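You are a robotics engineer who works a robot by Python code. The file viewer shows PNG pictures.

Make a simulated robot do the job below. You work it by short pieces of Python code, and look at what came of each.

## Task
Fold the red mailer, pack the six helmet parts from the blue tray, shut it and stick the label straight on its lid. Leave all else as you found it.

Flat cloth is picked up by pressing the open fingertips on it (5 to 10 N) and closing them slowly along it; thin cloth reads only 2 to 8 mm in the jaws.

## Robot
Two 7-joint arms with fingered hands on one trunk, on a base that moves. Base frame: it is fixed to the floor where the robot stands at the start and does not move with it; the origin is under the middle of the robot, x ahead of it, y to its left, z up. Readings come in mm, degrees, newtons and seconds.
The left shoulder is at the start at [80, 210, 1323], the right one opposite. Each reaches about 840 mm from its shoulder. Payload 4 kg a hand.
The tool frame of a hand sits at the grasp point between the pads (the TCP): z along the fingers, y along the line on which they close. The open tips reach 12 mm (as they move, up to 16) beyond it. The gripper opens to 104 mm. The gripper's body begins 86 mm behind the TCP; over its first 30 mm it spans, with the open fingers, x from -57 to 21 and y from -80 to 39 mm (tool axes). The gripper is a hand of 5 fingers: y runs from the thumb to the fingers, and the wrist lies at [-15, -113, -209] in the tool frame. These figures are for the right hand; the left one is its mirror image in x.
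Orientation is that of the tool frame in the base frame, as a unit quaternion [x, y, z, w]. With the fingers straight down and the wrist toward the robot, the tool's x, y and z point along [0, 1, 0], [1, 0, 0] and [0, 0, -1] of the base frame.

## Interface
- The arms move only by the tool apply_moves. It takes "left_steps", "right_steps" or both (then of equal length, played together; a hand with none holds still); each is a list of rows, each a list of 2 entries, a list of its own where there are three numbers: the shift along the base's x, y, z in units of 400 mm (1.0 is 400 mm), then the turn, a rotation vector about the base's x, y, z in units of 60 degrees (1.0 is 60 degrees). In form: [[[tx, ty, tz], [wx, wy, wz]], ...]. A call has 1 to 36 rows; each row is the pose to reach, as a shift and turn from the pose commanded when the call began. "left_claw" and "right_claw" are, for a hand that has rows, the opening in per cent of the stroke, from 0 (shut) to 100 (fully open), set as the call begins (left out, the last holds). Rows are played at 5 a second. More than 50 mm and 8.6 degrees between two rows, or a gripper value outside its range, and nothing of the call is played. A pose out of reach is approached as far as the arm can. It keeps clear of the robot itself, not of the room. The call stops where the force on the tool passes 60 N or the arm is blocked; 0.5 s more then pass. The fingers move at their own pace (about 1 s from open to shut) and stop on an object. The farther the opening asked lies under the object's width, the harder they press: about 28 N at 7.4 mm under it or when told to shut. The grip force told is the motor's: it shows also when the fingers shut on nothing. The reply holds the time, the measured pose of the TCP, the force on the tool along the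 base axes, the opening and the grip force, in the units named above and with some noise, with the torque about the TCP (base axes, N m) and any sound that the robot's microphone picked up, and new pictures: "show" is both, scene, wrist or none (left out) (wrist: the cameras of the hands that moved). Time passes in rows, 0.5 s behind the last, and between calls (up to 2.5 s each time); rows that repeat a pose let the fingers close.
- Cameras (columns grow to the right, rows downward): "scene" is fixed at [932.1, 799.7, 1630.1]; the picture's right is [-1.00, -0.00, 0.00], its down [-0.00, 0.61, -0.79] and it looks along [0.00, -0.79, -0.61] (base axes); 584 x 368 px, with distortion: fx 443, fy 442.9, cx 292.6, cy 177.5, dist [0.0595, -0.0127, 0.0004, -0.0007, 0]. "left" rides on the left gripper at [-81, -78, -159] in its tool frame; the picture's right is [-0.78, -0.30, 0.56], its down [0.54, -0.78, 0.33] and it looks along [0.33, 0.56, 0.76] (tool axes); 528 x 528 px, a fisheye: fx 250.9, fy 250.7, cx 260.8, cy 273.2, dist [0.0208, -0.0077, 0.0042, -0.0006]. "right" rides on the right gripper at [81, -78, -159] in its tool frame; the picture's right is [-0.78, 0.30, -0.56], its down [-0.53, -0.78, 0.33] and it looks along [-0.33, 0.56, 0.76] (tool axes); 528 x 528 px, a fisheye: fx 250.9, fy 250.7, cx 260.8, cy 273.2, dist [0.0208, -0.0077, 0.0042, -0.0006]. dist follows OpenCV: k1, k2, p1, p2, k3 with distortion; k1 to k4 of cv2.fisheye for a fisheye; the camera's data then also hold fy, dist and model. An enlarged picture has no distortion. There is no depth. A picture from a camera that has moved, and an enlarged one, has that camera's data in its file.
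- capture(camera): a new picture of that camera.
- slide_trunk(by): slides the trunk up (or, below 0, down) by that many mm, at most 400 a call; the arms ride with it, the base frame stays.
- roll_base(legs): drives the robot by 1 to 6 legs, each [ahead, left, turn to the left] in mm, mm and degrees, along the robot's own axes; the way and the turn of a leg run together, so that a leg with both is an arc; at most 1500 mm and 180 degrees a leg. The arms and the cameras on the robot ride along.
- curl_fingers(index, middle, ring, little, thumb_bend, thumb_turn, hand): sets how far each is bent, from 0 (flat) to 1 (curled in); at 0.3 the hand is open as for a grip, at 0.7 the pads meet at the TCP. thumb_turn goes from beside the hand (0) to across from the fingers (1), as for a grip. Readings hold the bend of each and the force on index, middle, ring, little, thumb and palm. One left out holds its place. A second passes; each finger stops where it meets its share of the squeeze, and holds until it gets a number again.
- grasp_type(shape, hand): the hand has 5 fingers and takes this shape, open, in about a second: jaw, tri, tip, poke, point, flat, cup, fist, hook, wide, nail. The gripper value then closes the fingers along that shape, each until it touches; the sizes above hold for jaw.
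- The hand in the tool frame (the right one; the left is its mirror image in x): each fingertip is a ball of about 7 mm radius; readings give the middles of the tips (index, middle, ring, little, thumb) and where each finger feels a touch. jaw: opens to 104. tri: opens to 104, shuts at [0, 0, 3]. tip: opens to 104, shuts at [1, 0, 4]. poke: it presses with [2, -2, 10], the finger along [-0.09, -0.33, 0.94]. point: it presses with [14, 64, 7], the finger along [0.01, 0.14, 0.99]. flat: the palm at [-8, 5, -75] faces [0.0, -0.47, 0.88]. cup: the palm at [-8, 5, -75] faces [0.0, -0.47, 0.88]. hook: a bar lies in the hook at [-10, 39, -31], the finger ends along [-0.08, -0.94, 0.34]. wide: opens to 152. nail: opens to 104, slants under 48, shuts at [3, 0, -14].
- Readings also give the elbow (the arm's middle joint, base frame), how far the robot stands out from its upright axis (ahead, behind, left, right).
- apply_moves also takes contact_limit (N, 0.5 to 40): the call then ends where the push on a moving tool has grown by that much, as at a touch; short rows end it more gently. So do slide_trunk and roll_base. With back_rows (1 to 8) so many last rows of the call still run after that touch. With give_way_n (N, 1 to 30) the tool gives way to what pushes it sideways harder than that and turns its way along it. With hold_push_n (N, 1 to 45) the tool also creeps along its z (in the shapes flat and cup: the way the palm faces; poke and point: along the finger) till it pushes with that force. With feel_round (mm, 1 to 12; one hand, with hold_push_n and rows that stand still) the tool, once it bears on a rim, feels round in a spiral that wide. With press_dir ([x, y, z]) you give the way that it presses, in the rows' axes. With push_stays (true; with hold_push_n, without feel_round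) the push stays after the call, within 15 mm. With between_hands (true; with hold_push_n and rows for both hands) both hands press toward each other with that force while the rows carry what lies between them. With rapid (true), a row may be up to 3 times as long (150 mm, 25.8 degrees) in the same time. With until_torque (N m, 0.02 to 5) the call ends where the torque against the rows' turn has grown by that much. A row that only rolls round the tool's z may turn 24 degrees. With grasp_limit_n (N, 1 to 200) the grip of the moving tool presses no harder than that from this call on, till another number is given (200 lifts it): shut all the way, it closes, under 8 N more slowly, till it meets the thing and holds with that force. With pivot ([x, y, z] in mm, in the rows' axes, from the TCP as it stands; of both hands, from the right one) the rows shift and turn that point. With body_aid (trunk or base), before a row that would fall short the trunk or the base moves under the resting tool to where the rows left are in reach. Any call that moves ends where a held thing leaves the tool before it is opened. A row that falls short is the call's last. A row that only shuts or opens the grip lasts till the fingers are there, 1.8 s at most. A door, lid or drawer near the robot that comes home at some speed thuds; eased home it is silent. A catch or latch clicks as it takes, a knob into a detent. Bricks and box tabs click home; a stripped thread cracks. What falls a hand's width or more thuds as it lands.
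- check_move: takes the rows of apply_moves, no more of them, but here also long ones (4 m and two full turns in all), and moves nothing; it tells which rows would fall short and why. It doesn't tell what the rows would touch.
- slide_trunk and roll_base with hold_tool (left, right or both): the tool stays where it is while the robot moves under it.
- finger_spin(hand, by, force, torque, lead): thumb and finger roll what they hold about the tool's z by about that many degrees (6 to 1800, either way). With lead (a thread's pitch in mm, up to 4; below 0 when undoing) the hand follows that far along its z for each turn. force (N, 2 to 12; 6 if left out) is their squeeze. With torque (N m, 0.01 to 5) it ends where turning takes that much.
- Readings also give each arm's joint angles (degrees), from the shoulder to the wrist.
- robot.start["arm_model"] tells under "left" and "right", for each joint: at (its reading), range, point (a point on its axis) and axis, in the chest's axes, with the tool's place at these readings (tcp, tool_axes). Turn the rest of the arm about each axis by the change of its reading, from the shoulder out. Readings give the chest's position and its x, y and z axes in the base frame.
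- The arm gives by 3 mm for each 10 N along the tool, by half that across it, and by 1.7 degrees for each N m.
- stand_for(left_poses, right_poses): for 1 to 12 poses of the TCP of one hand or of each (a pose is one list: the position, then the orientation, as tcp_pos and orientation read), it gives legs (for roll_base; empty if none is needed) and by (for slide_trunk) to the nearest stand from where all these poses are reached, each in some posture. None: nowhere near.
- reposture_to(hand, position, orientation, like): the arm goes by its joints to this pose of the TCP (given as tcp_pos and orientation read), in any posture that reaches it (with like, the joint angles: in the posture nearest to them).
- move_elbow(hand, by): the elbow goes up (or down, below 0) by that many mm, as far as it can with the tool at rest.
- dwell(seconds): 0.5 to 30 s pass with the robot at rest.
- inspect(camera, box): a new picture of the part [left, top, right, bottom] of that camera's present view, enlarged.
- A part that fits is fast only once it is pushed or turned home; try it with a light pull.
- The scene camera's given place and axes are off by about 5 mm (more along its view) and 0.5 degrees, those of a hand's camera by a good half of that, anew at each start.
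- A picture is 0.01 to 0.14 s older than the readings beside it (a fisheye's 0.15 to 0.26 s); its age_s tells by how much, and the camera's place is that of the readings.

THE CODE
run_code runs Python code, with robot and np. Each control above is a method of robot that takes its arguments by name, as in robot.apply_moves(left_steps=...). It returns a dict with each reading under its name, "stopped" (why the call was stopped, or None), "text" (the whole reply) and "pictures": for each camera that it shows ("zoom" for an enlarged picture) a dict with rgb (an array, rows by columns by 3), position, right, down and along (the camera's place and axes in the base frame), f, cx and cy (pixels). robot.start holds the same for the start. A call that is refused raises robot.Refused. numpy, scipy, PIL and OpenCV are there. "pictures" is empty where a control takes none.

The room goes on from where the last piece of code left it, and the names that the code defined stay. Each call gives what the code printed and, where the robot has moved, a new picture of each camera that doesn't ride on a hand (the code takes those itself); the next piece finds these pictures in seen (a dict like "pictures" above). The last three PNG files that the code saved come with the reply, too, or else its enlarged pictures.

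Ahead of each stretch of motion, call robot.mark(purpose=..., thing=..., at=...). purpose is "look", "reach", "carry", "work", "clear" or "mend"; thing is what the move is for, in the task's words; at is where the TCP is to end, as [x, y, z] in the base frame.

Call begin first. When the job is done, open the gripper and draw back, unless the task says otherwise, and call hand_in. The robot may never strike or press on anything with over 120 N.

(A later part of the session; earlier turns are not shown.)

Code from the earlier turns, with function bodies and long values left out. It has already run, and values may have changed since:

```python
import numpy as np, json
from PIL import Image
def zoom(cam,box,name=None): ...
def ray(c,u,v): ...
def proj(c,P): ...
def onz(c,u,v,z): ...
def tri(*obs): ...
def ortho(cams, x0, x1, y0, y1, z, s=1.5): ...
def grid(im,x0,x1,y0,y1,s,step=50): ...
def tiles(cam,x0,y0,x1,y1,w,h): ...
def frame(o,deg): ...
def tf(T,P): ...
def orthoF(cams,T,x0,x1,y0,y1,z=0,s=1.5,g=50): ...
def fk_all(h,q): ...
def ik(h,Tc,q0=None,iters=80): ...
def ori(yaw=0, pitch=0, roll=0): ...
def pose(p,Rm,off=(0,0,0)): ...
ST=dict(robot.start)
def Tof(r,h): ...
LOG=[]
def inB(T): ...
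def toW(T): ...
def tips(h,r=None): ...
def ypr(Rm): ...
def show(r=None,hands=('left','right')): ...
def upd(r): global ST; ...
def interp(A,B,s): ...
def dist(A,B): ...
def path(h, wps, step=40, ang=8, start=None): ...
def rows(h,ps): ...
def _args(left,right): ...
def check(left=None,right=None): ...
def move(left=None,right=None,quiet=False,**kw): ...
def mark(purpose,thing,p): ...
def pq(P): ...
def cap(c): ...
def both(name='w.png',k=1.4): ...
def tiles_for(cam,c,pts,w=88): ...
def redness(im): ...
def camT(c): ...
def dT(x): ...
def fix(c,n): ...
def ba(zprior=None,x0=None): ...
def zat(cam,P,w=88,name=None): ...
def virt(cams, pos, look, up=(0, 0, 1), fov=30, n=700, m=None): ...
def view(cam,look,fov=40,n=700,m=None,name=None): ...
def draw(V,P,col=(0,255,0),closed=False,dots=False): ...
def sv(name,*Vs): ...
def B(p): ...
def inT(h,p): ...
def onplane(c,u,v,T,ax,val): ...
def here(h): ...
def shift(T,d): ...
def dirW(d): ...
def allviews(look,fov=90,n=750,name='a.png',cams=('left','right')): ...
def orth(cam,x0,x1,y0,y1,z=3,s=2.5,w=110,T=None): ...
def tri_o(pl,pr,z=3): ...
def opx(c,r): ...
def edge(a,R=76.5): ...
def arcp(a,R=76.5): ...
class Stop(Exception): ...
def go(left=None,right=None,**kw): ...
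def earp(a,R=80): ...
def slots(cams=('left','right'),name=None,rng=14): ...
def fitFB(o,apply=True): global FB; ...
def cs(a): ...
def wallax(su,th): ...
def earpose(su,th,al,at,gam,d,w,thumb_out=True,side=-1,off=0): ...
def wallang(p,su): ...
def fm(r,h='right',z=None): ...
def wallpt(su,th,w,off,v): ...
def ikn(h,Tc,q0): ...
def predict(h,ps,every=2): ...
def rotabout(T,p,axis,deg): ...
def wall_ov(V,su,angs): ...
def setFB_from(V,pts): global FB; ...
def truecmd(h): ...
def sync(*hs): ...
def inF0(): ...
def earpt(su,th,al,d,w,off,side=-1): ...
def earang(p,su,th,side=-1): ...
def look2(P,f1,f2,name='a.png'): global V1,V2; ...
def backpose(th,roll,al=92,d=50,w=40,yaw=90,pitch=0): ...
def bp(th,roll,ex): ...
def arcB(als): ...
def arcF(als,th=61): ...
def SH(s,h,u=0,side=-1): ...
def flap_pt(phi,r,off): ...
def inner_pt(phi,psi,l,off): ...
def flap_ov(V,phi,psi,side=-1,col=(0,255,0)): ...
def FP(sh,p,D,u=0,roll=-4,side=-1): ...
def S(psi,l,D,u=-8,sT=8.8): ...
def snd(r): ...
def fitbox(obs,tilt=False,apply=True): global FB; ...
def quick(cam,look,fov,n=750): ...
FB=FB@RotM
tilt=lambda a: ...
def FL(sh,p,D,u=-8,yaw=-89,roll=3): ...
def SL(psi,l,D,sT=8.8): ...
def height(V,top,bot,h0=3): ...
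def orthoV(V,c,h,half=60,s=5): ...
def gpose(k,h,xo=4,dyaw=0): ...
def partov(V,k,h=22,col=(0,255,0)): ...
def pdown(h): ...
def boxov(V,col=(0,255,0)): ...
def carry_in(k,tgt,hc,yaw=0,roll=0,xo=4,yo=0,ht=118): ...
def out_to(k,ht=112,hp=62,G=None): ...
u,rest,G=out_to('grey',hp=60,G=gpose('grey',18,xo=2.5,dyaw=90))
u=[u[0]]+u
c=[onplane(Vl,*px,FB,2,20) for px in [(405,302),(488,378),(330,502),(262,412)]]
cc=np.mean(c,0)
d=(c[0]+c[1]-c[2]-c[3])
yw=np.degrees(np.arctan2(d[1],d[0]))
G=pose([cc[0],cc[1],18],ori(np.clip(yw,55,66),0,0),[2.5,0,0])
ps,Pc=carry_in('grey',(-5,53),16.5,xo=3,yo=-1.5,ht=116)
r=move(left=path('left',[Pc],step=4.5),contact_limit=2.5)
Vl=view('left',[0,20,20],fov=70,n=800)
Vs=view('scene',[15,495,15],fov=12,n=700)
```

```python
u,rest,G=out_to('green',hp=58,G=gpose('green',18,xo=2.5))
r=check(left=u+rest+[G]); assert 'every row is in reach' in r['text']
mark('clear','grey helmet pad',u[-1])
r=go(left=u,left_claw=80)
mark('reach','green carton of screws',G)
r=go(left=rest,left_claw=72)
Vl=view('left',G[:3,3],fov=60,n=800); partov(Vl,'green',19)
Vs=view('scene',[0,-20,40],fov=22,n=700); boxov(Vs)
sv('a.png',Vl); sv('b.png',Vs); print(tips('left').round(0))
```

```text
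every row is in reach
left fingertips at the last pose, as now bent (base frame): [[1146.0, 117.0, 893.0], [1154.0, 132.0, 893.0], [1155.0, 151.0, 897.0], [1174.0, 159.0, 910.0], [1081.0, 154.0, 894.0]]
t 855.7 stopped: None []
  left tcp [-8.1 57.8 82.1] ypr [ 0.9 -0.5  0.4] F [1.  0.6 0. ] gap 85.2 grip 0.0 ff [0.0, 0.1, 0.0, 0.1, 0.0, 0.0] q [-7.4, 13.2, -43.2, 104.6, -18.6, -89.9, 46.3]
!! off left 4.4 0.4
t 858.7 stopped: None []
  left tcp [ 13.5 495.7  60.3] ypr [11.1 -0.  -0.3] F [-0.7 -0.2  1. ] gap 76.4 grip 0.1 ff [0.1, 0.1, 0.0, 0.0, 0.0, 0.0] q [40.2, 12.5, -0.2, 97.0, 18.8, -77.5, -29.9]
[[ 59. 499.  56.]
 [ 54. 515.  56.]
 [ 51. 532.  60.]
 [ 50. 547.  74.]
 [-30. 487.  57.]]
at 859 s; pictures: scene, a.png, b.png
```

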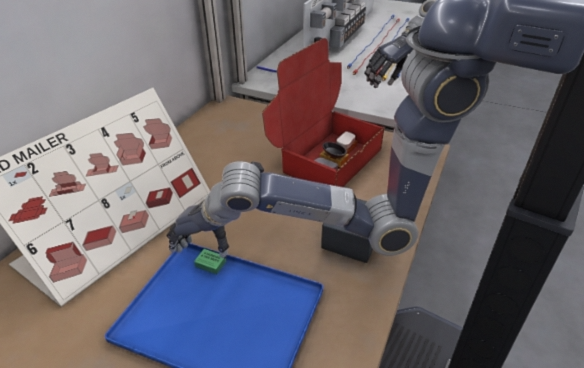

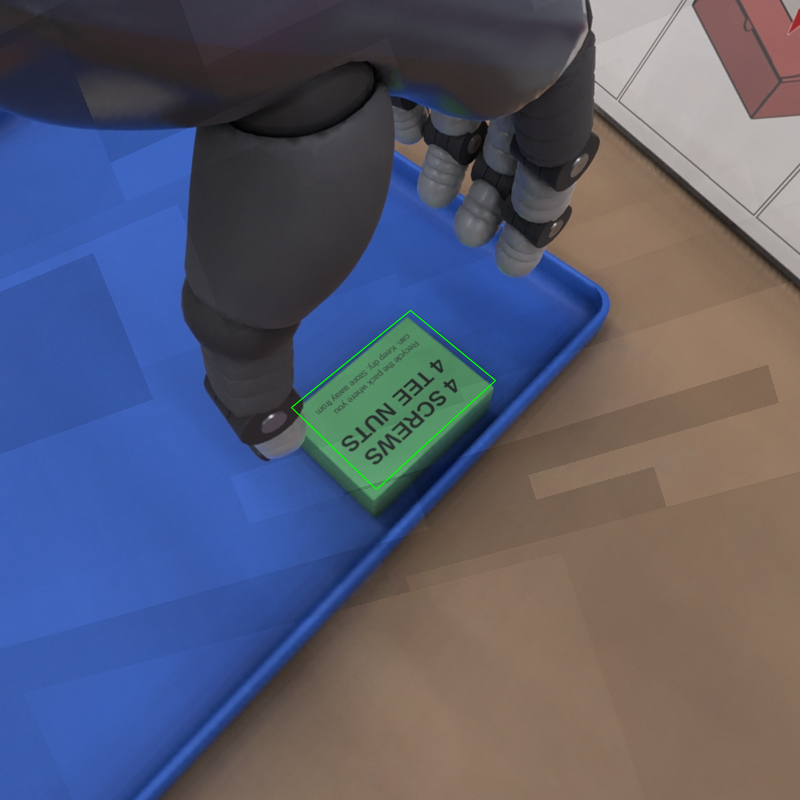

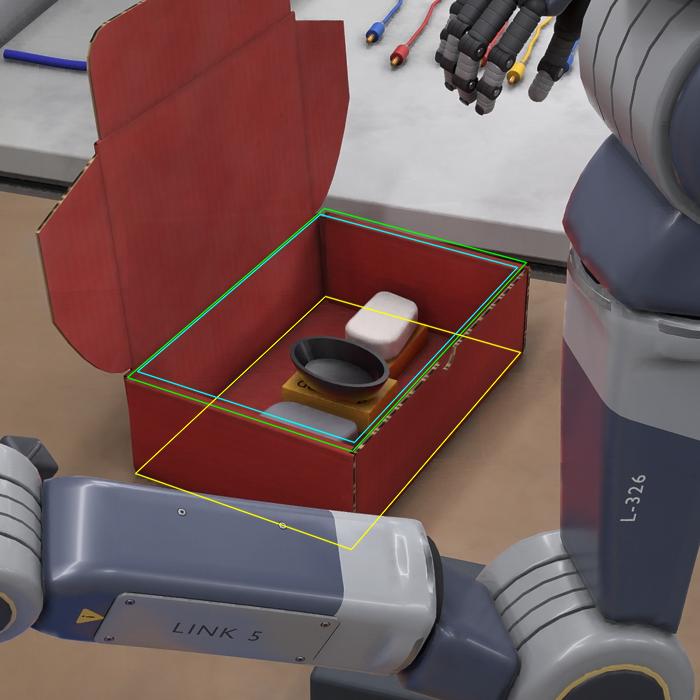

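```python
show()
c=[onplane(Vl,*px,FB,2,20) for px in [(408,315),(493,385),(376,497),(292,413)]]
cc=np.mean(c,0); d=(c[0]+c[1]-c[2]-c[3]); yw=np.degrees(np.arctan2(d[1],d[0])); print(np.round(c,0),cc.round(1),yw,np.linalg.norm(d)/2, tf(G,np.array([2.5,0,0])).round(1))
print('rim',[onplane(Vl,*px,FB,2,14).round(0) for px in [(600,300),(480,440),(380,545)]])
assert np.linalg.norm(inB(Tof(ST,'left'))[:3,3]-np.array([13.5,495.7,60.3]))<3
G=pose([cc[0],cc[1]-0.5,17.5],ori(np.clip(yw,8,15),0,0),[2.0,0,0])
r=go(left=path('left',[shift(G,[0,0,14]),(G,10)],step=32))
r=go(left=[G],left_claw=0,grasp_limit_n=14)
print(r.get('left_touch')); print(tips('left').round(1))
Vl=view('left',G[:3,3],fov=50,n=700); sv('a.png',Vl)
```

```text
t 858.7 stopped: None []
  left tcp [ 13.5 495.7  60.3] ypr [11.1 -0.  -0.3] F [-0.7 -0.2  1. ] gap 76.4 grip 0.1 ff [0.1, 0.1, 0.0, 0.0, 0.0, 0.0] q [40.2, 12.5, -0.2, 97.0, 18.8, -77.5, -29.9]
  right tcp [ -13.3 -259.5  148.4] ypr [ 74.2  14.9 -10.3] F [-0.8  0.6 -0.3] gap 62.9 grip 0.0 ff [0.0, 0.0, 0.0, 0.0, 0.0, 0.0] q [96.7, 79.2, -106.3, 93.0, -46.6, 60.5, 79.5]
[[ 33. 517.  20.]
 [ 41. 479.  20.]
 [-12. 467.  20.]
 [-19. 506.  20.]] [ 10.7 492.2  20. ] 12.18188359809944 54.15399768912309 [ 12.4 494.4  18. ]
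rim [array([ 98., 488.,  14.]), array([ 28., 467.,  14.]), array([-18., 455.,  14.])]
t 859.9 stopped: None []
  left tcp [ 12.  491.7  18.1] ypr [12.1 -0.2 -0.1] F [ 0.3 -0.6 -0.3] gap 76.4 grip 0.1 ff [0.0, 0.0, 0.1, 0.1, 0.0, 0.0] q [39.5, 8.8, -0.2, 92.9, 18.5, -69.6, -30.9]
t 861.4 stopped: None []
  left tcp [ 12.  491.8  18.2] ypr [12.1 -0.2 -0.1] F [ 0.  -0.4  0. ] gap 50.2 grip 14.1 ff [2.1, 1.9, 0.4, 0.0, 4.3, 0.0] q [39.5, 8.8, -0.2, 92.9, 18.5, -69.6, -30.9]
[[-6.8, 23.5, 3.8], [10.3, 23.3, 3.8], [22.2, 22.8, -0.1], None, [0.2, -31.6, 2.9]]
[[ 41.7 491.9  14.6]
 [ 37.5 508.9  14. ]
 [ 29.3 523.8  17.8]
 [ 26.5 538.4  30.3]
 [-25.5 483.8  15.5]]
at 861 s; pictures: scene, a.png
```

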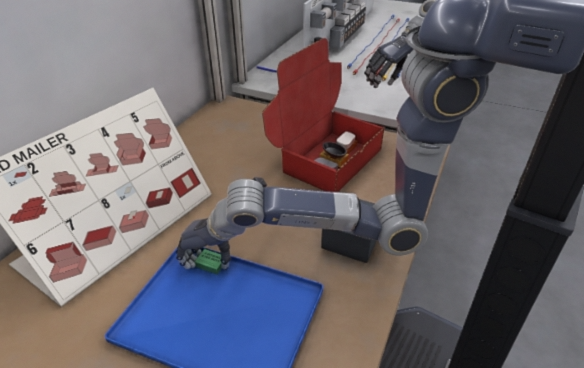

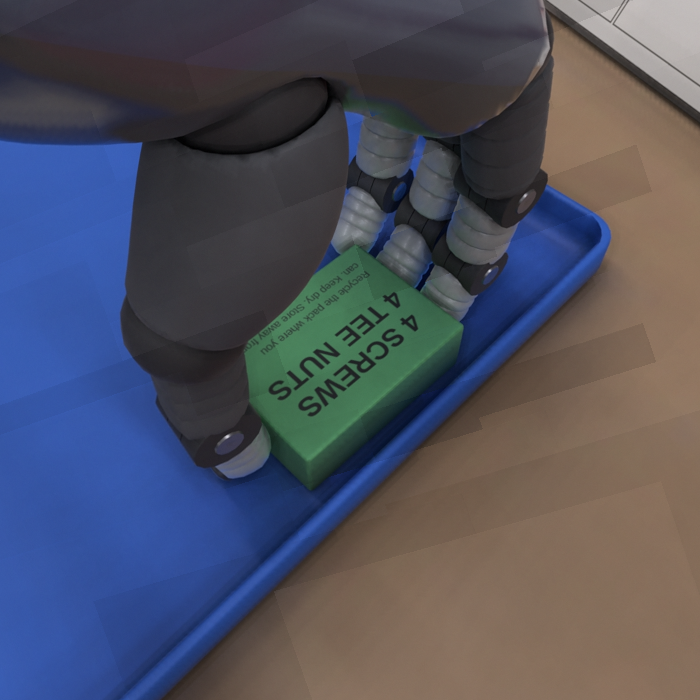

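```python
ps,Pc=carry_in('green',(-5,53.5),33,xo=2.5,yo=-4,ht=116)
r=check(left=ps); assert 'every row is in reach' in r['text']; print(len(ps))
mark('carry','green carton of screws',Pc)
r=go(left=ps)
r=move(left=path('left',[Pc],step=4.5),contact_limit=2.5)
print(tips('left').round(0),r.get('left_touch'))
Vl=view('left',[0,20,25],fov=70,n=800); sv('a.png',Vl)
Vr=view('right',[70,0,170],fov=75,n=900); sv('b.png',Vr)
```

```text
every row is in reach
left fingertips at the last pose, as now bent (base frame): [[869.0, -235.0, 916.0], [879.0, -221.0, 916.0], [885.0, -205.0, 920.0], [894.0, -192.0, 932.0], [818.0, -191.0, 917.0]]
16
t 865.7 stopped: None []
  left tcp [-1.2 51.1 40.9] ypr [-0.1 -0.2 -0.4] F [ 0.3 -0.6  0. ] gap 45.2 grip 13.7 ff [7.8, 6.0, 0.2, 0.1, 13.6, 0.0] q [-6.6, 9.9, -42.7, 98.8, -19.8, -80.3, 47.0]
t 866.8 stopped: stopped in row 3 (left hand): the force on the tool changed by as much as was asked; the commanded pose now lies on the row's line, as far along as the tool got []
  left tcp [-1.1 52.2 38.4] ypr [-0.1 -0.2 -0.4] F [-0.4  0.8  0.2] gap 45.2 grip 14.0 ff [7.8, 5.9, 0.2, 0.1, 14.0, 0.1] q [-6.5, 9.8, -42.6, 98.3, -19.9, -79.7, 47.1]
[[ 26.  46.  34.]
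 [ 27.  63.  34.]
 [ 19.  80.  38.]
 [ 22.  95.  51.]
 [-37.  52.  35.]] [[-5.4, 24.2, 3.6], [11.0, 23.6, 4.2], None, None, [-1.2, -30.8, 2.8]]
at 867 s; pictures: scene, a.png, b.png
```

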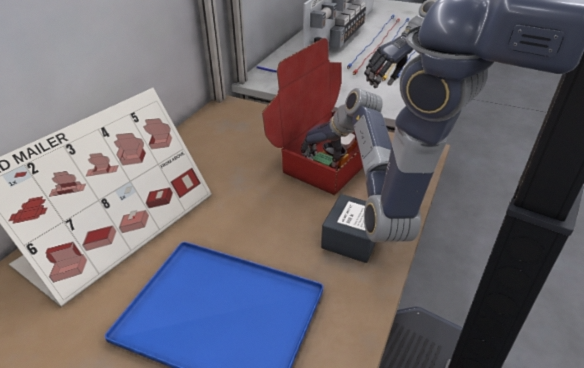

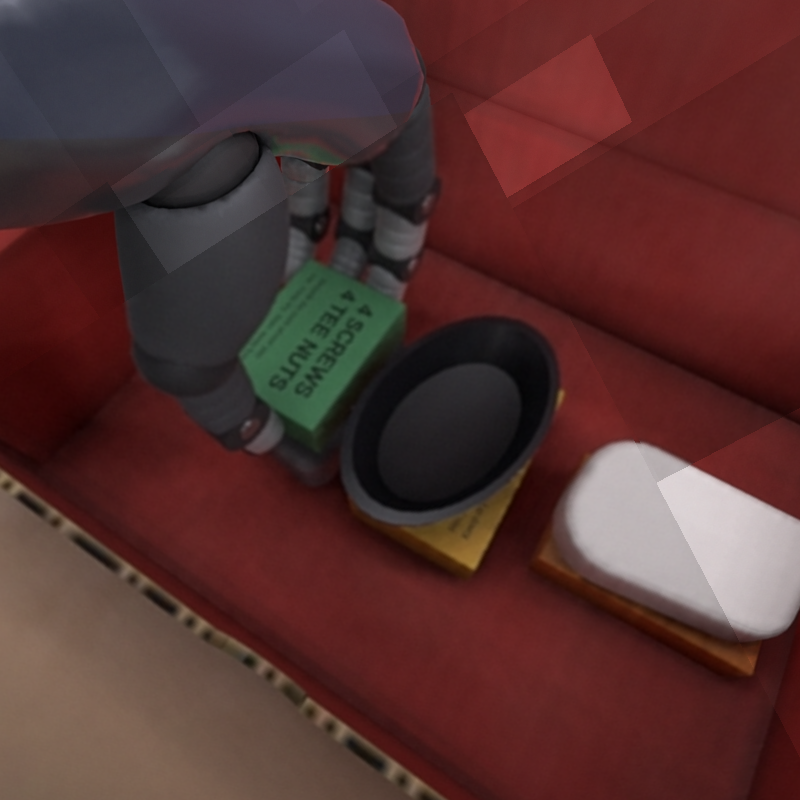

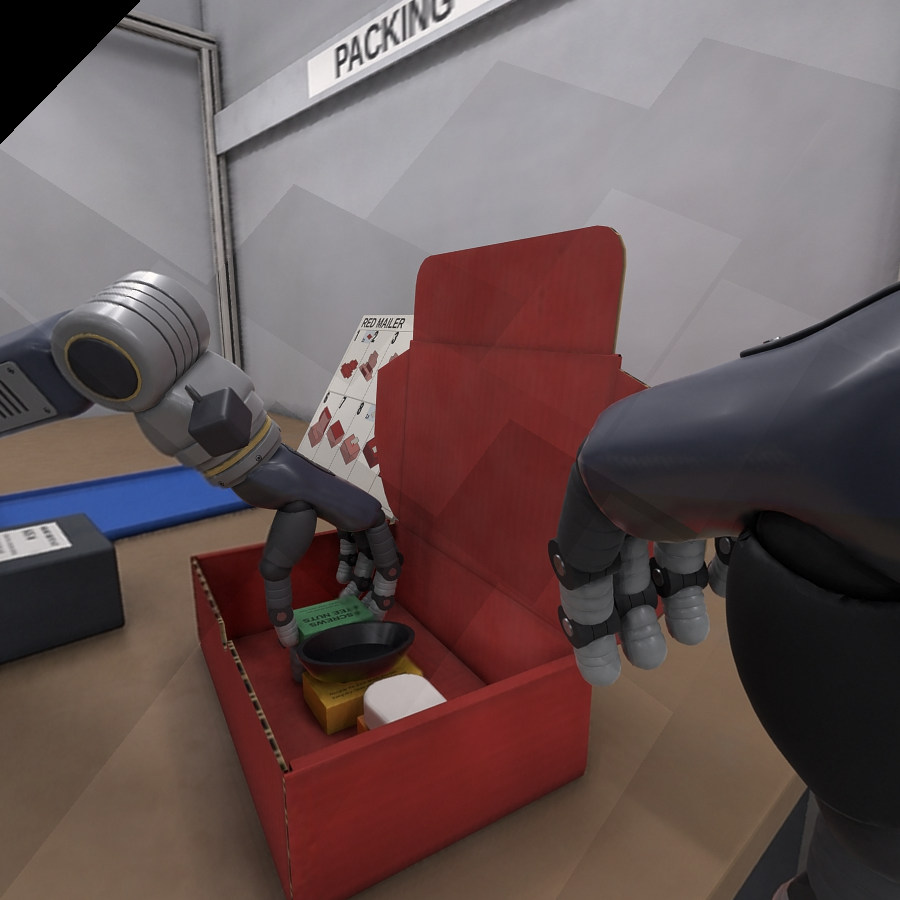

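```python
Vs=view('scene',[95,0,190],fov=24,n=900); boxov(Vs)
Vr=view('right',[95,-20,200],fov=55,n=900)
sv('a.png',Vs); sv('b.png',Vr)
print(Vs['position'],B(Vs['position']).round(0),B(Vr['position']).round(0))
```

```text
[ 934.9  801.2 1627.6] [-521.  926.  749.] [-138. -342.  260.]
at 867 s; pictures: a.png, b.png
```

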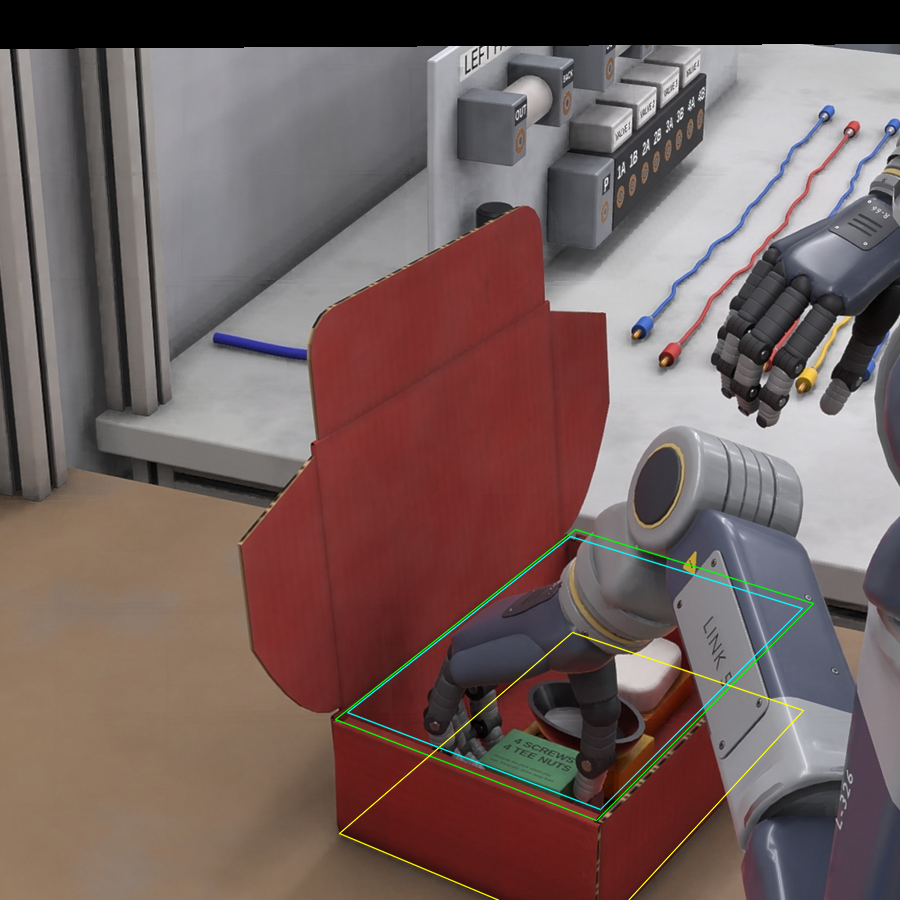

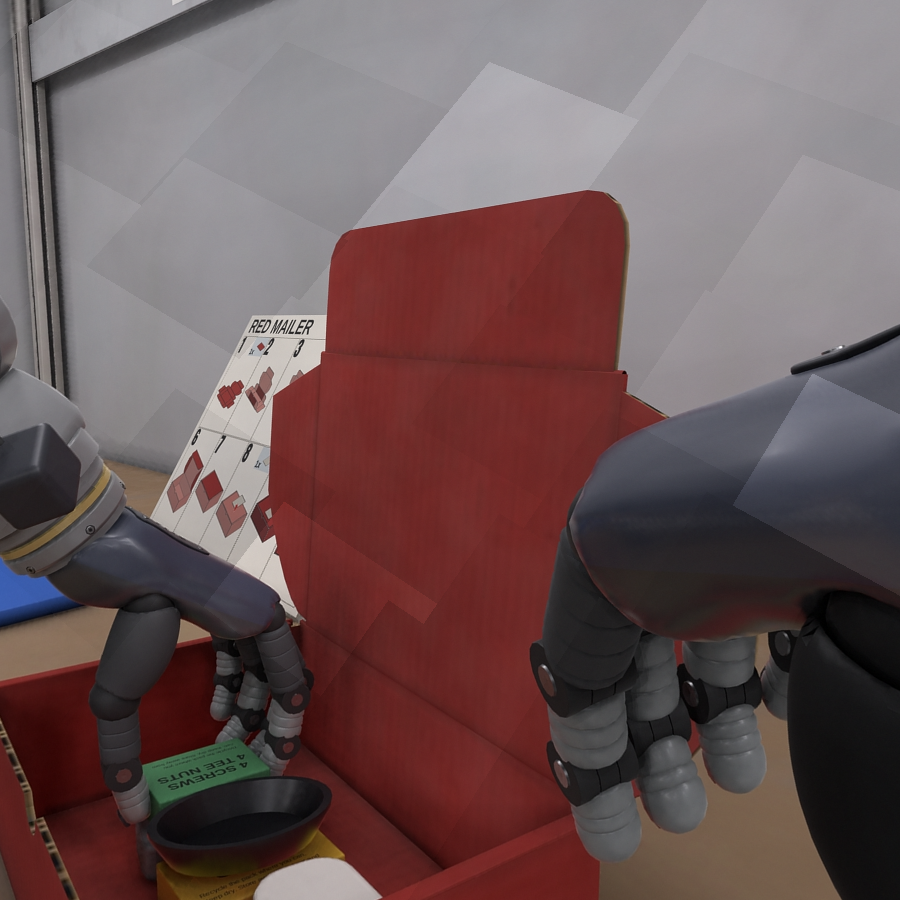

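```python
for nm,a,b in [('lid TL',(313,443),(321,352)),('lid TR',(548,301),(624,372)),('flapL top',(241,545),(273,396)),('flapL low',(254,652),(271,490)),('flapL root top',(313,459),(320,365)),('flapR root top',(550,312),(625,391)),('hinge L',(340,708),(305,624))]:
    print(nm,B(tri((Vs,*a),(Vr,*b))).round(1))
def LF(th,uH=87,hH=78):
    t=np.radians(th); T=np.eye(4); T[:3,0]=[-np.cos(t),0,np.sin(t)]; T[:3,1]=[0,1,0]; T[:3,2]=[-np.sin(t),0,-np.cos(t)]; T[:3,3]=[uH,0,hH]; return T   # x along lid, v, d inward
print(np.linalg.det(LF(96)[:3,:3]))
```

```text
Traceback (most recent call last):
  File "code183", line 3, in <module>
    print(nm,B(tri((Vs,*a),(Vr,*b))).round(1))
             ~^^^^^^^^^^^^^^^^^^^^^^
  File "code17", line 2, in B
    def B(p): return tf(np.linalg.inv(FB),p)
                     ~~^^^^^^^^^^^^^^^^^^^^^
  File "code5", line 5, in tf
    P=np.array(P,float); return P@T[:3,:3].T+T[:3,3]
ValueError: setting an array element with a sequence. The requested array has an inhomogeneous shape after 1 dimensions. The detected shape was (2,) + inhomogeneous part.
at 867 s; pictures: none, as the robot has not moved
```

```python
for nm,a,b in [('lid TL',(313,443),(321,352)),('lid TR',(548,301),(624,372)),('flapL top',(241,545),(273,396)),('flapL low',(254,652),(271,490)),('flapL root top',(313,459),(320,365)),('flapR root top',(550,312),(625,391)),('hinge L',(340,708),(305,624))]:
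    t=tri((Vs,*a),(Vr,*b)); print(nm,B(t[0]).round(1),np.round(t[1],1))
def LF(th,uH=87,hH=78):
    t=np.radians(th); T=np.eye(4); T[:3,0]=[-np.cos(t),0,np.sin(t)]; T[:3,1]=[0,1,0]; T[:3,2]=[-np.sin(t),0,-np.cos(t)]; T[:3,3]=[uH,0,hH]; return T   # x along lid, v, d inward
print(np.linalg.det(LF(96)[:3,:3]))
```

```text
lid TL [102.9 120.1 241.2] [0.7 0.7]
lid TR [ 101.7 -120.6  240.8] [0.1 0.1]
flapL top [101.1 186.2 210.1] [0.5 0.5]
flapL low [ 96.8 185.6 146.9] [0.5 0.5]
flapL root top [102.4 121.5 232.9] [0.1 0.1]
flapR root top [ 100.9 -121.9  233.5] [0.3 0.3]
hinge L [ 88.7 120.5  76.4] [1.4 1.4]
1.0
at 867 s; pictures: none, as the robot has not moved
```

```python
SG={'left':1,'right':-1}
def flapR(h,L,psi,beta):
    s=SG[h]; ex,ev,ed=L[:3,0],L[:3,1],L[:3,2]; p=np.radians(psi); b=np.radians(beta)
    f=s*np.cos(p)*ev+np.sin(p)*ed; y=s*np.sin(p)*ev-np.cos(p)*ed; z=-np.cos(b)*f-np.sin(b)*ex
    return np.column_stack([np.cross(y,z),y,z])
def flapP(h,L,phi,x,d,n=0):
    s=SG[h]; p=np.radians(phi)
    return tf(L,np.array([x,s*(120+d*np.cos(p)+n*np.sin(p)),d*np.sin(p)-n*np.cos(p)]))
def pinchpose(h,th,uH,phi,psi,x=108,d=50,beta=35):
    L=LF(th,uH); return pose(flapP(h,L,phi,x,d),flapR(h,L,psi,beta),[0,0,3.5])
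def handpts(h,claw):
    g=7+0.52*claw; s=SG[h]; P=[];R=[]
    for x,z in ((-6,4),(11,4),(28,0),(43,-15)):
        kn=np.array([x*1.05-3,min(62,40+0.25*claw),-42+z*0.3]); tp=np.array([x,g,z]); mc=np.array([x*1.05-3,32,-85.])
        for a in (0,.33,.66,1): P.append(tp*(1-a)+kn*a); R.append(7+4*a)
        for a in (.5,1): P.append(kn*(1-a)+mc*a); R.append(13)
    tb=np.array([0,-40,-85.]); tk=np.array([0,-min(58,35+0.25*claw),-35]); tp=np.array([0,-g,2.5])
    for a in (0,.5,1): P.append(tp*(1-a)+tk*a); R.append(7+5*a)
    for a in (.5,1): P.append(tk*(1-a)+tb*a); R.append(19)
    for x in (-3,35): P+= [np.array([x,0,-105.]),np.array([x,-35,-125.])]; R+=[22,24]
    P+=[np.array([15,-70,-158.]),np.array([15,-113,-209.]),np.array([-81,-78,-159.])]; R+=[42,55,28]
    P=np.array(P); P[:,0]*=s; return P,np.array(R)
def cloud(th,uH,phiL,phiR,phiT=0,walls=True,flaps=True,lid=True):
    L=LF(th,uH); Q=[]
    if lid:
        Q+=[tf(L,np.array([x,v,0.])) for x in np.arange(0,165,6) for v in np.arange(-120,121,6)]
        t=np.radians(phiT); Q+=[tf(L,np.array([164+s*np.cos(t),v,s*np.sin(t)])) for s in np.linspace(0,69,12) for v in np.linspace(-115,115,39)]
    if flaps:
        for h,ph in (('left',phiL),('right',phiR)):
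            for x in np.arange(4,156,4):
                dm=np.interp(x,[2,15,35,69,132,155],[0,30,50,65.5,65.5,0])
                Q+=[flapP(h,L,ph,x,d) for d in np.linspace(0,dm,14)]
    if walls:
        Q+=[np.array([u,s*v,hh]) for s in (1,-1) for u in np.arange(-88,88,5) for v,hh in ((124,79),(132,79),(132,60),(132,40),(132,20))]
        Q+=[np.array([u,v,hh]) for v in np.arange(-130,131,5) for u,hh in ((-88,79),(-87,60),(-86,40),(-86,20),(87,79),(87,60),(86,40),(86,20))]
    return np.array(Q)
from scipy.spatial import cKDTree
def clear(h,P,claw,Q):
    H,R=handpts(h,claw); W=tf(P,H); d=cKDTree(Q).query(W)[0]-R; i=d.argmin(); t=W[:,2]-R
    return round(float(d[i]),0),int(i),round(float(t.min()),0)
def same(a,b):
    n=max(len(a),len(b)); 
    def rs(ps,st):
        ps=[st]+ps; out=[]
        for i in range(1,n+1):
            t=i/n*(len(ps)-1); k=min(int(t),len(ps)-2); out.append(interp(ps[k],ps[k+1],t-k))
        return out
    return rs(a,here('left')),rs(b,here('right'))
PRE={h:pinchpose(h,94.8,90,0,0,d=84) for h in SG}; PIN={h:pinchpose(h,94.8,90,0,0) for h in SG}
P0=here('left')
uL=[P0,P0]+path('left',[(shift(P0,[0,1,22]),25),shift(P0,[-3,6,62])],step=45)
def wp(P0,P1,t,p): 
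    T=interp(P0,P1,t); T[:3,3]=p; return T
aL=path('left',[wp(P0,PRE['left'],.25,[3,110,155]),wp(P0,PRE['left'],.6,[30,185,188]),wp(P0,PRE['left'],.9,[72,218,190]),PRE['left']],step=45,start=uL[-1])
R0=here('right')
aR=path('right',[wp(R0,PRE['right'],.5,[30,-245,175]),wp(R0,PRE['right'],.88,[75,-222,188]),PRE['right']],step=45)
print(len(aL),len(aR))
Q=cloud(94.8,90,0,0)
print([clear('left',P,45,Q) for P in aL]); print([clear('right',P,45,Q) for P in aR])
fold=[(94.8-19*max(0,(t-.15)/.85),90-6*min(1,t*3),72*t,np.interp(72*t,[0,16,72],[0,16,42])) for t in np.linspace(0,1,12)[1:]]
F={h:[pinchpose(h,*f) for f in fold] for h in SG}
predict('left',uL+aL+[PIN['left']]+F['left'],3); predict('right',aR+[PIN['right']]+F['right'],3)
check(left=uL+aL+[PIN['left']]+F['left']); check(right=aR+[PIN['right']]+F['right'])
print(robot.start['arm_model']['right']['range'])
```

```text
9 13
[(35.0, 9, 114.0), (33.0, 9, 140.0), (25.0, 15, 148.0), (16.0, 9, 156.0), (16.0, 3, 164.0), (13.0, 1, 162.0), (11.0, 0, 161.0), (19.0, 0, 158.0), (27.0, 0, 152.0)]
[(71.0, 21, 136.0), (65.0, 21, 139.0), (62.0, 15, 143.0), (59.0, 15, 148.0), (54.0, 9, 152.0), (49.0, 2, 157.0), (41.0, 2, 161.0), (35.0, 0, 163.0), (27.0, 0, 162.0), (21.0, 0, 161.0), (19.0, 0, 159.0), (20.0, 0, 155.0), (27.0, 0, 152.0)]
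2 [ -7.  12. -42. 101. -18. -83.  46.] elbow [-293.  281.  152.] wrist [-112.   72.  270.] 0.0
5 [  5.  12. -32. 119.   2. -92.  33.] elbow [-296.  288.  152.] wrist [-105.  177.  357.] 0.0
8 [ 21.  14. -16. 117.  33. -92.  20.] elbow [-293.  298.  153.] wrist [-75. 312. 360.] 0.0
11 [ 26.  19.  -9. 101.  52. -88.  14.] elbow [-272.  311.  158.] wrist [-32. 387. 322.] 0.0
14 [ 20.  15. -11. 102.  47. -76.  24.] elbow [-288.  296.  154.] wrist [-32. 338. 307.] 0.0
17 [ 17.  -2. -13. 117.  33. -62.  33.] elbow [-370.  266.  150.] wrist [-109.  296.  296.] 0.0
20 [ 15. -18. -17. 123.  21. -42.  37.] elbow [-446.  245.  169.] wrist [-163.  257.  271.] 0.0
23 [ 21. -32. -29. 122.   5. -19.  45.] elbow [-504.  213.  204.] wrist [-205.  212.  238.] 0.0
24 [ 25. -37. -33. 120.   1. -12.  46.] elbow [-516.  194.  218.] wrist [-216.  195.  227.] 0.0
2 [  92.   81. -107.   88.  -39.   58.   99.] elbow [-343. -445.  406.] wrist [ -56. -420.  320.] 0.0
5 [  89.   82. -109.   85.  -32.   53.  118.] elbow [-325. -447.  414.] wrist [ -41. -423.  317.] 0.0
8 [  85.   84. -112.   84.  -26.   47.  136.] elbow [-305. -447.  423.] wrist [ -28. -413.  311.] 0.0
11 [  80.   85. -115.   83.  -20.   39.  153.] elbow [-281. -445.  434.] wrist [ -13. -395.  307.] 0.0
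14 [  80.   88. -119.   95.  -18.   20.  162.] elbow [-276. -445.  447.] wrist [ -32. -338.  307.] 0.0
17 [  91.   84. -123.  112.  -21.   -3.  160.] elbow [-332. -448.  428.] wrist [-109. -296.  296.] 0.0
20 [ 103.   71. -129.  120.  -31.  -16.  154.] elbow [-393. -428.  363.] wrist [-163. -257.  271.] 0.0
23 [ 107.   64. -144.  123.  -60.  -34.  172.] elbow [-406. -414.  334.] wrist [-205. -211.  238.] 0.0
24 [ 107.   61. -147.  123.  -65.  -40.  172.] elbow [-403. -408.  320.] wrist [-211. -195.  229.] 7.6
every row is in reach
left fingertips at the last pose, as now bent (base frame): [[935.0, -151.0, 1059.0], [937.0, -144.0, 1044.0], [930.0, -133.0, 1030.0], [932.0, -115.0, 1022.0], [873.0, -157.0, 1043.0]]
every row is in reach
right fingertips at the last pose, as now bent (base frame): [[763.0, -409.0, 1060.0], [757.0, -413.0, 1045.0], [748.0, -418.0, 1032.0], [731.0, -425.0, 1025.0], [745.0, -336.0, 1040.0]]
[[-107.0, 107.0], [-66.0, 124.0], [-147.0, 147.0], [2.0, 147.0], [-164.0, 164.0], [-115.0, 115.0], [-172.0, 172.0]]
at 867 s; pictures: scene
```

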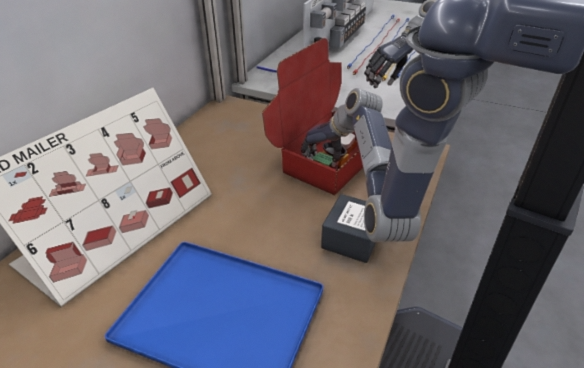

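```python
Ch=frame(ST['chest position'],ST['robot x, y, heading'][2]); iC=np.linalg.inv(Ch)
import itertools
seen_=[]
for sg in itertools.product((1,-1),repeat=5):
    q0=np.array([26*sg[0],19,9*sg[1],101,52*sg[2],88*sg[3],14*sg[4]],float)
    q,Pj,e=ikn('right',iC@toW(PRE['right']),q0)
    if e<1 and not any(np.abs(q-s).max()<12 for s in seen_):
        seen_.append(q); print(q.round(0),B(tf(Ch,Pj[3])).round(0))
print([l['right_joint angles'] for l in LOG[::25] if 'right_joint angles' in l])
```

```text
[ -1.  84. 114.  83. 136. 108. 118.] [ -26. -113.  428.]
[  32.   29.    9.   83.   56. -100.    0.] [-212. -210.  177.]
[  15.   32.   35.   83.   44. -108.   -6.] [-177. -170.  187.]
[   7.   37.   49.   83.   35. -112.  -11.] [-154. -147.  201.]
[-97. -55.  99.  83. 106. -59.   6.] [-304. -394.  277.]
[  23.   30.   23.   83.   50. -104.   -3.] [-195. -190.  180.]
[-96. -66.  86.  83. 121. -49.   1.] [-302. -423.  328.]
[[15.6, 3.9, 22.7, 141.8, 22.5, -113.4, -23.7], [28.9, 8.0, 2.2, 84.9, 50.7, -112.6, -104.0], [64.9, 5.8, -36.7, 86.2, 58.3, -85.6, 11.4], [21.7, 80.3, -130.1, 33.1, -18.9, 72.9, 88.9], [80.3, 62.9, -117.7, 53.6, -19.3, 89.4, 42.1], [63.0, 74.4, -122.7, 97.4, -74.3, 32.5, 98.0], [55.8, 87.1, -116.4, 97.7, -62.5, 43.6, 116.2], [96.9, 79.3, -106.3, 93.1, -46.5, 60.5, 79.5]]
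at 867 s; pictures: none, as the robot has not moved
```

```python
qR=np.array(ST['right_joint angles'])
def jsim(h,q0,q1,n=10,claw=60,Q=None,pr=True):
    worst=1e9
    for t in np.linspace(0,1,n+1):
        T,Pj,A=fk_all(h,q0+(q1-q0)*t); P=inB(Ch@T); c=clear(h,P,claw,Q); worst=min(worst,c[0])
        if pr: print(round(t,1),P[:3,3].round(0),'elbow',B(tf(Ch,Pj[3])).round(0),'wrist',B(tf(Ch,Pj[5])).round(0),c)
    return worst
for tgt in ([30,-260,200],[-20,-270,200]):
    T=PRE['right'].copy(); T[:3,3]=tgt
    for q0 in ([70,30,-35,90,75,-80,5],[90,40,-65,90,100,-65,0]):
        q,Pj,e=ikn('right',iC@toW(T),np.array(q0,float)); print(tgt,q.round(0),round(e,1)); jsim('right',qR,q,Q=Q)
print([l['text'][:300] for l in LOG if 'postur' in l.get('text','')][:3])
```

```text
[30, -260, 200] [ 77.  31. -36.  87.  79. -97.   3.] 0.0
0.0 [ -15. -261.  152.] elbow [-366. -441.  399.] wrist [ -76. -413.  324.] (76.0, 21, 133.0)
0.1 [  86. -252.  225.] elbow [-356. -437.  372.] wrist [ -59. -405.  336.] (36.0, 0, 197.0)
0.2 [ 155. -282.  302.] elbow [-346. -430.  346.] wrist [ -47. -400.  347.] (133.0, 3, 267.0)
0.3 [ 193. -341.  354.] elbow [-337. -419.  320.] wrist [ -39. -398.  356.] (164.0, 35, 301.0)
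0.4 [ 204. -406.  365.] elbow [-328. -407.  296.] wrist [ -34. -399.  363.] (178.0, 35, 308.0)
0.5 [ 198. -453.  337.] elbow [-319. -392.  273.] wrist [ -34. -403.  366.] (196.0, 35, 298.0)
0.6 [ 181. -466.  284.] elbow [-312. -374.  251.] wrist [ -36. -409.  366.] (207.0, 35, 252.0)
0.7 [ 157. -439.  230.] elbow [-306. -355.  232.] wrist [ -41. -417.  360.] (208.0, 35, 208.0)
0.8 [ 125. -384.  194.] elbow [-301. -334.  214.] wrist [ -50. -425.  351.] (171.0, 24, 176.0)
0.9 [  84. -318.  185.] elbow [-298. -312.  198.] wrist [ -60. -433.  336.] (122.0, 24, 157.0)
1.0 [  30. -260.  200.] elbow [-297. -288.  184.] wrist [ -74. -440.  317.] (68.0, 0, 163.0)
[30, -260, 200] [ 95.  46. -69.  87.  99. -79.   4.] 0.0
0.0 [ -15. -261.  152.] elbow [-366. -441.  399.] wrist [ -76. -413.  324.] (76.0, 21, 133.0)
0.1 [  65. -255.  209.] elbow [-365. -438.  381.] wrist [ -70. -412.  326.] (38.0, 0, 181.0)
0.2 [ 125. -286.  264.] elbow [-364. -433.  363.] wrist [ -66. -412.  328.] (104.0, 0, 230.0)
0.3 [ 162. -339.  298.] elbow [-363. -427.  345.] wrist [ -63. -413.  330.] (175.0, 35, 260.0)
0.4 [ 175. -398.  302.] elbow [-361. -421.  328.] wrist [ -61. -415.  331.] (174.0, 35, 262.0)
0.5 [ 171. -440.  276.] elbow [-360. -413.  311.] wrist [ -60. -418.  331.] (182.0, 35, 239.0)
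0.6 [ 155. -452.  233.] elbow [-359. -404.  295.] wrist [ -61. -421.  331.] (189.0, 35, 203.0)
0.7 [ 132. -429.  191.] elbow [-357. -394.  279.] wrist [ -62. -425.  329.] (193.0, 35, 169.0)
0.8 [ 105. -379.  167.] elbow [-355. -383.  264.] wrist [ -65. -430.  326.] (170.0, 24, 149.0)
0.9 [  72. -317.  170.] elbow [-354. -371.  249.] wrist [ -69. -435.  322.] (128.0, 24, 142.0)
1.0 [  30. -260.  200.] elbow [-352. -358.  236.] wrist [ -74. -440.  317.] (68.0, 0, 163.0)
[-20, -270, 200] [  84.   27.  -34.   93.   79. -105.    1.] 0.0
0.0 [ -15. -261.  152.] elbow [-366. -441.  399.] wrist [ -76. -413.  324.] (76.0, 21, 133.0)
0.1 [  86. -254.  227.] elbow [-360. -436.  370.] wrist [ -63. -405.  335.] (39.0, 0, 199.0)
0.2 [ 153. -290.  305.] elbow [-354. -427.  341.] wrist [ -54. -401.  346.] (142.0, 3, 270.0)
0.3 [ 184. -357.  356.] elbow [-347. -416.  314.] wrist [ -50. -401.  355.] (170.0, 35, 301.0)
0.4 [ 187. -427.  363.] elbow [-341. -401.  288.] wrist [ -50. -404.  362.] (187.0, 35, 308.0)
0.5 [ 172. -476.  329.] elbow [-336. -385.  264.] wrist [ -54. -409.  366.] (208.0, 35, 291.0)
0.6 [ 148. -485.  274.] elbow [-330. -365.  241.] wrist [ -62. -417.  366.] (220.0, 35, 243.0)
0.7 [ 118. -454.  220.] elbow [-326. -344.  221.] wrist [ -73. -426.  360.] (224.0, 35, 199.0)
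0.8 [  83. -395.  188.] elbow [-322. -321.  203.] wrist [ -87. -435.  351.] (186.0, 24, 167.0)
0.9 [  38. -327.  183.] elbow [-320. -296.  187.] wrist [-104. -444.  336.] (141.0, 0, 153.0)
1.0 [ -20. -270.  200.] elbow [-318. -270.  174.] wrist [-124. -450.  317.] (106.0, 0, 163.0)
[-20, -270, 200] [105.  43. -71.  93.  99. -85.   2.] 0.0
0.0 [ -15. -261.  152.] elbow [-366. -441.  399.] wrist [ -76. -413.  324.] (76.0, 21, 133.0)
0.1 [  64. -259.  209.] elbow [-370. -437.  379.] wrist [ -76. -413.  325.] (42.0, 0, 181.0)
0.2 [ 121. -295.  263.] elbow [-374. -431.  360.] wrist [ -76. -415.  326.] (109.0, 0, 229.0)
0.3 [ 151. -356.  295.] elbow [-378. -423.  341.] wrist [ -78. -417.  327.] (183.0, 35, 256.0)
0.4 [ 155. -419.  294.] elbow [-381. -414.  322.] wrist [ -81. -420.  327.] (185.0, 35, 255.0)
0.5 [ 142. -463.  264.] elbow [-384. -404.  304.] wrist [ -85. -424.  328.] (196.0, 35, 228.0)
0.6 [ 118. -472.  219.] elbow [-386. -393.  287.] wrist [ -90. -428.  327.] (205.0, 35, 190.0)
0.7 [  89. -445.  177.] elbow [-387. -381.  270.] wrist [ -97. -434.  326.] (212.0, 35, 158.0)
0.8 [  59. -391.  157.] elbow [-388. -368.  254.] wrist [-105. -439.  324.] (192.0, 24, 137.0)
0.9 [  24. -327.  166.] elbow [-388. -354.  239.] wrist [-114. -445.  321.] (142.0, 0, 136.0)
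1.0 [ -20. -270.  200.] elbow [-388. -338.  225.] wrist [-124. -450.  317.] (106.0, 0, 163.0)
[]
at 867 s; pictures: none, as the robot has not moved
```

```python
V1=view('scene',[100,-600,60],fov=34,n=900); sv('a.png',V1)
c=fix(cap('right'),'right'); Image.fromarray(c['rgb']).resize((800,800)).save('b.png')
r=check(right=aR+[PIN['right']]+F['right']); print({k:v for k,v in r.items() if k not in('pictures','text')})
```

```text
every row is in reach
right fingertips at the last pose, as now bent (base frame): [[763.0, -409.0, 1060.0], [757.0, -413.0, 1045.0], [748.0, -418.0, 1032.0], [731.0, -425.0, 1025.0], [745.0, -336.0, 1040.0]]
{'stopped': None, 'every row is in reach': '', 'right fingertips at the last pose, as now bent (base frame)': [[763.0, -409.0, 1060.0], [757.0, -413.0, 1045.0], [748.0, -418.0, 1032.0], [731.0, -425.0, 1025.0], [745.0, -336.0, 1040.0]]}
at 867 s; pictures: scene, a.png, b.png
```

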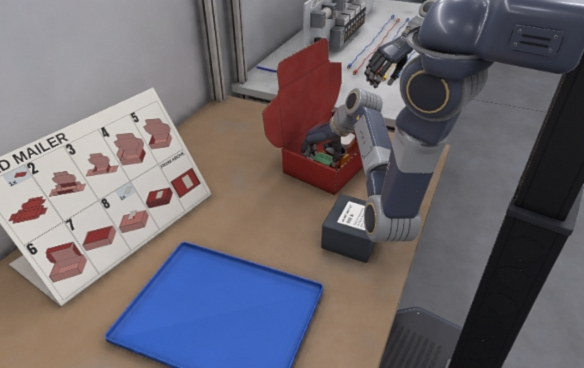

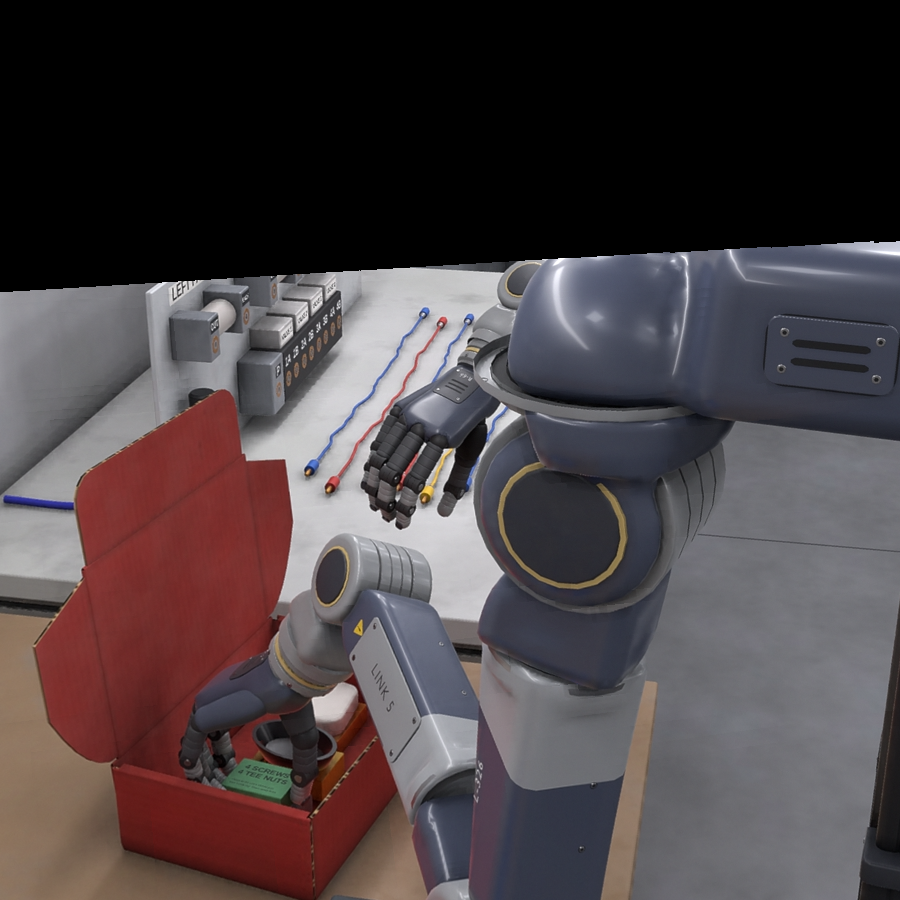

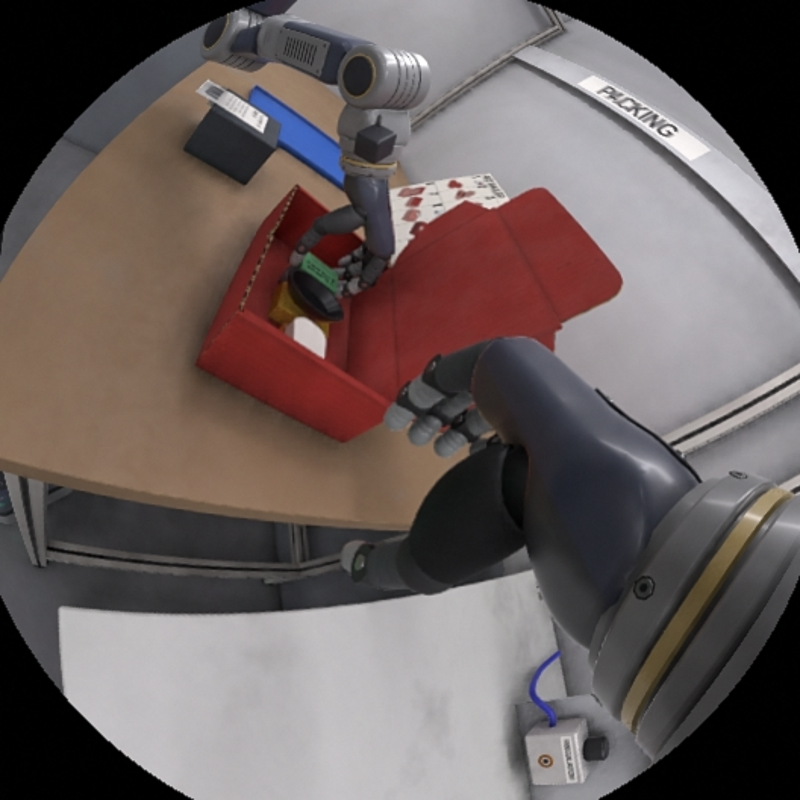

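```python
t=tri((V1,201,393),(c,597*528/800,737*528/800)) if 0 else None
from scipy.optimize import minimize
TF=PRE['right'].copy(); TF[:3,3]=[70,-232,196]
tree=cKDTree(Q); H_,R_=handpts('right',60)
def fkB(q): return inB(Ch@fk_all('right',q)[0])
sols=[]
for q0 in ([55,30,-20,85,65,-90,5],[70,35,-40,85,80,-80,5],[85,45,-65,85,98,-70,5]):
    qf,Pj,e=ikn('right',iC@toW(TF),np.array(q0,float)); el=B(tf(Ch,Pj[3]))
    def pts(qm): return [qR+(qm-qR)*t for t in np.linspace(0,1,6)[1:]]+[qm+(qf-qm)*t for t in np.linspace(0,1,8)[1:]]
    def cost(qm):
        Ps=[fkB(qR)]+[fkB(q) for q in pts(qm)]
        L=sum(dist(a,b)[0] for a,b in zip(Ps,Ps[1:])); A=sum(dist(a,b)[1] for a,b in zip(Ps,Ps[1:]))
        pen=0
        for P in Ps:
            W=tf(P,H_); d=(tree.query(W)[0]-R_).min(); pen+=max(0,40-d)**2*0.2+max(0,110-(W[:,2]-R_).min())**2*0.2
        return L+1.5*A+pen+0.3*(np.abs(qm-qR).max()+np.abs(qf-qm).max())
    best=None
    for qm0 in ([100,65,-95,105,0,0,70],[100,65,-95,105,60,0,40],[100,70,-100,110,-30,0,140]):
        s=minimize(cost,np.array(qm0,float),method='Powell',bounds=[(a+4,b-4) for a,b in robot.start['arm_model']['right']['range']],options={'maxfev':900})
        if best is None or s.fun<best.fun: best=s
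    print('qf',qf.round(0),'elbow',el.round(0),'qm',best.x.round(0),round(best.fun)); sols.append((best.fun,best.x,qf))
_,qm,qf=min(sols,key=lambda s:s[0])
jsim('right',qR,qm,n=5,Q=Q); jsim('right',qm,qf,n=8,Q=Q)
```

```text
qf [ 58.  29. -19.  85.  70. -97.   4.] elbow [-255. -259.  178.] qm [ 24.  69. -41.  28. -23.  -1.  61.] 1512
qf [ 73.  34. -42.  85.  80. -88.   6.] elbow [-285. -299.  192.] qm [ 24. -15.  16. 134.  59. -47.  13.] 1462
qf [ 86.  46. -68.  85.  96. -74.   7.] elbow [-320. -360.  235.] qm [ 22.   9.  14.  80. -78.  14. 122.] 1597
0.0 [ -15. -261.  152.] elbow [-366. -441.  399.] wrist [ -76. -413.  324.] (76.0, 21, 133.0)
0.2 [ 114. -116.  383.] elbow [-298. -407.  299.] wrist [ -23. -311.  374.] (41.0, 24, 310.0)
0.4 [ 120. -152.  551.] elbow [-259. -330.  218.] wrist [ -34. -262.  406.] (172.0, 34, 351.0)
0.6 [ 116. -242.  539.] elbow [-268. -234.  166.] wrist [ -73. -252.  395.] (189.0, 34, 340.0)
0.8 [  98. -259.  426.] elbow [-323. -152.  148.] wrist [-130. -251.  357.] (141.0, 24, 302.0)
1.0 [  32. -205.  320.] elbow [-408. -108.  163.] wrist [-202. -250.  330.] (111.0, 24, 275.0)
0.0 [  32. -205.  320.] elbow [-408. -108.  163.] wrist [-202. -250.  330.] (111.0, 24, 275.0)
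0.1 [  54. -193.  310.] elbow [-378. -115.  155.] wrist [-174. -262.  320.] (88.0, 24, 265.0)
0.2 [  74. -182.  301.] elbow [-350. -129.  150.] wrist [-145. -275.  315.] (69.0, 24, 260.0)
0.4 [  90. -173.  293.] elbow [-325. -149.  148.] wrist [-117. -291.  313.] (55.0, 24, 258.0)
0.5 [ 100. -169.  282.] elbow [-305. -174.  150.] wrist [ -91. -308.  313.] (48.0, 24, 252.0)
0.6 [ 104. -172.  266.] elbow [-290. -203.  155.] wrist [ -68. -329.  315.] (42.0, 24, 236.0)
0.8 [ 101. -183.  246.] elbow [-282. -234.  164.] wrist [ -50. -352.  316.] (37.0, 24, 214.0)
0.9 [  90. -203.  222.] elbow [-280. -267.  176.] wrist [ -39. -380.  315.] (28.0, 0, 188.0)
1.0 [  70. -232.  196.] elbow [-285. -299.  192.] wrist [ -34. -412.  313.] (34.0, 0, 159.0)
at 867 s; pictures: none, as the robot has not moved
```

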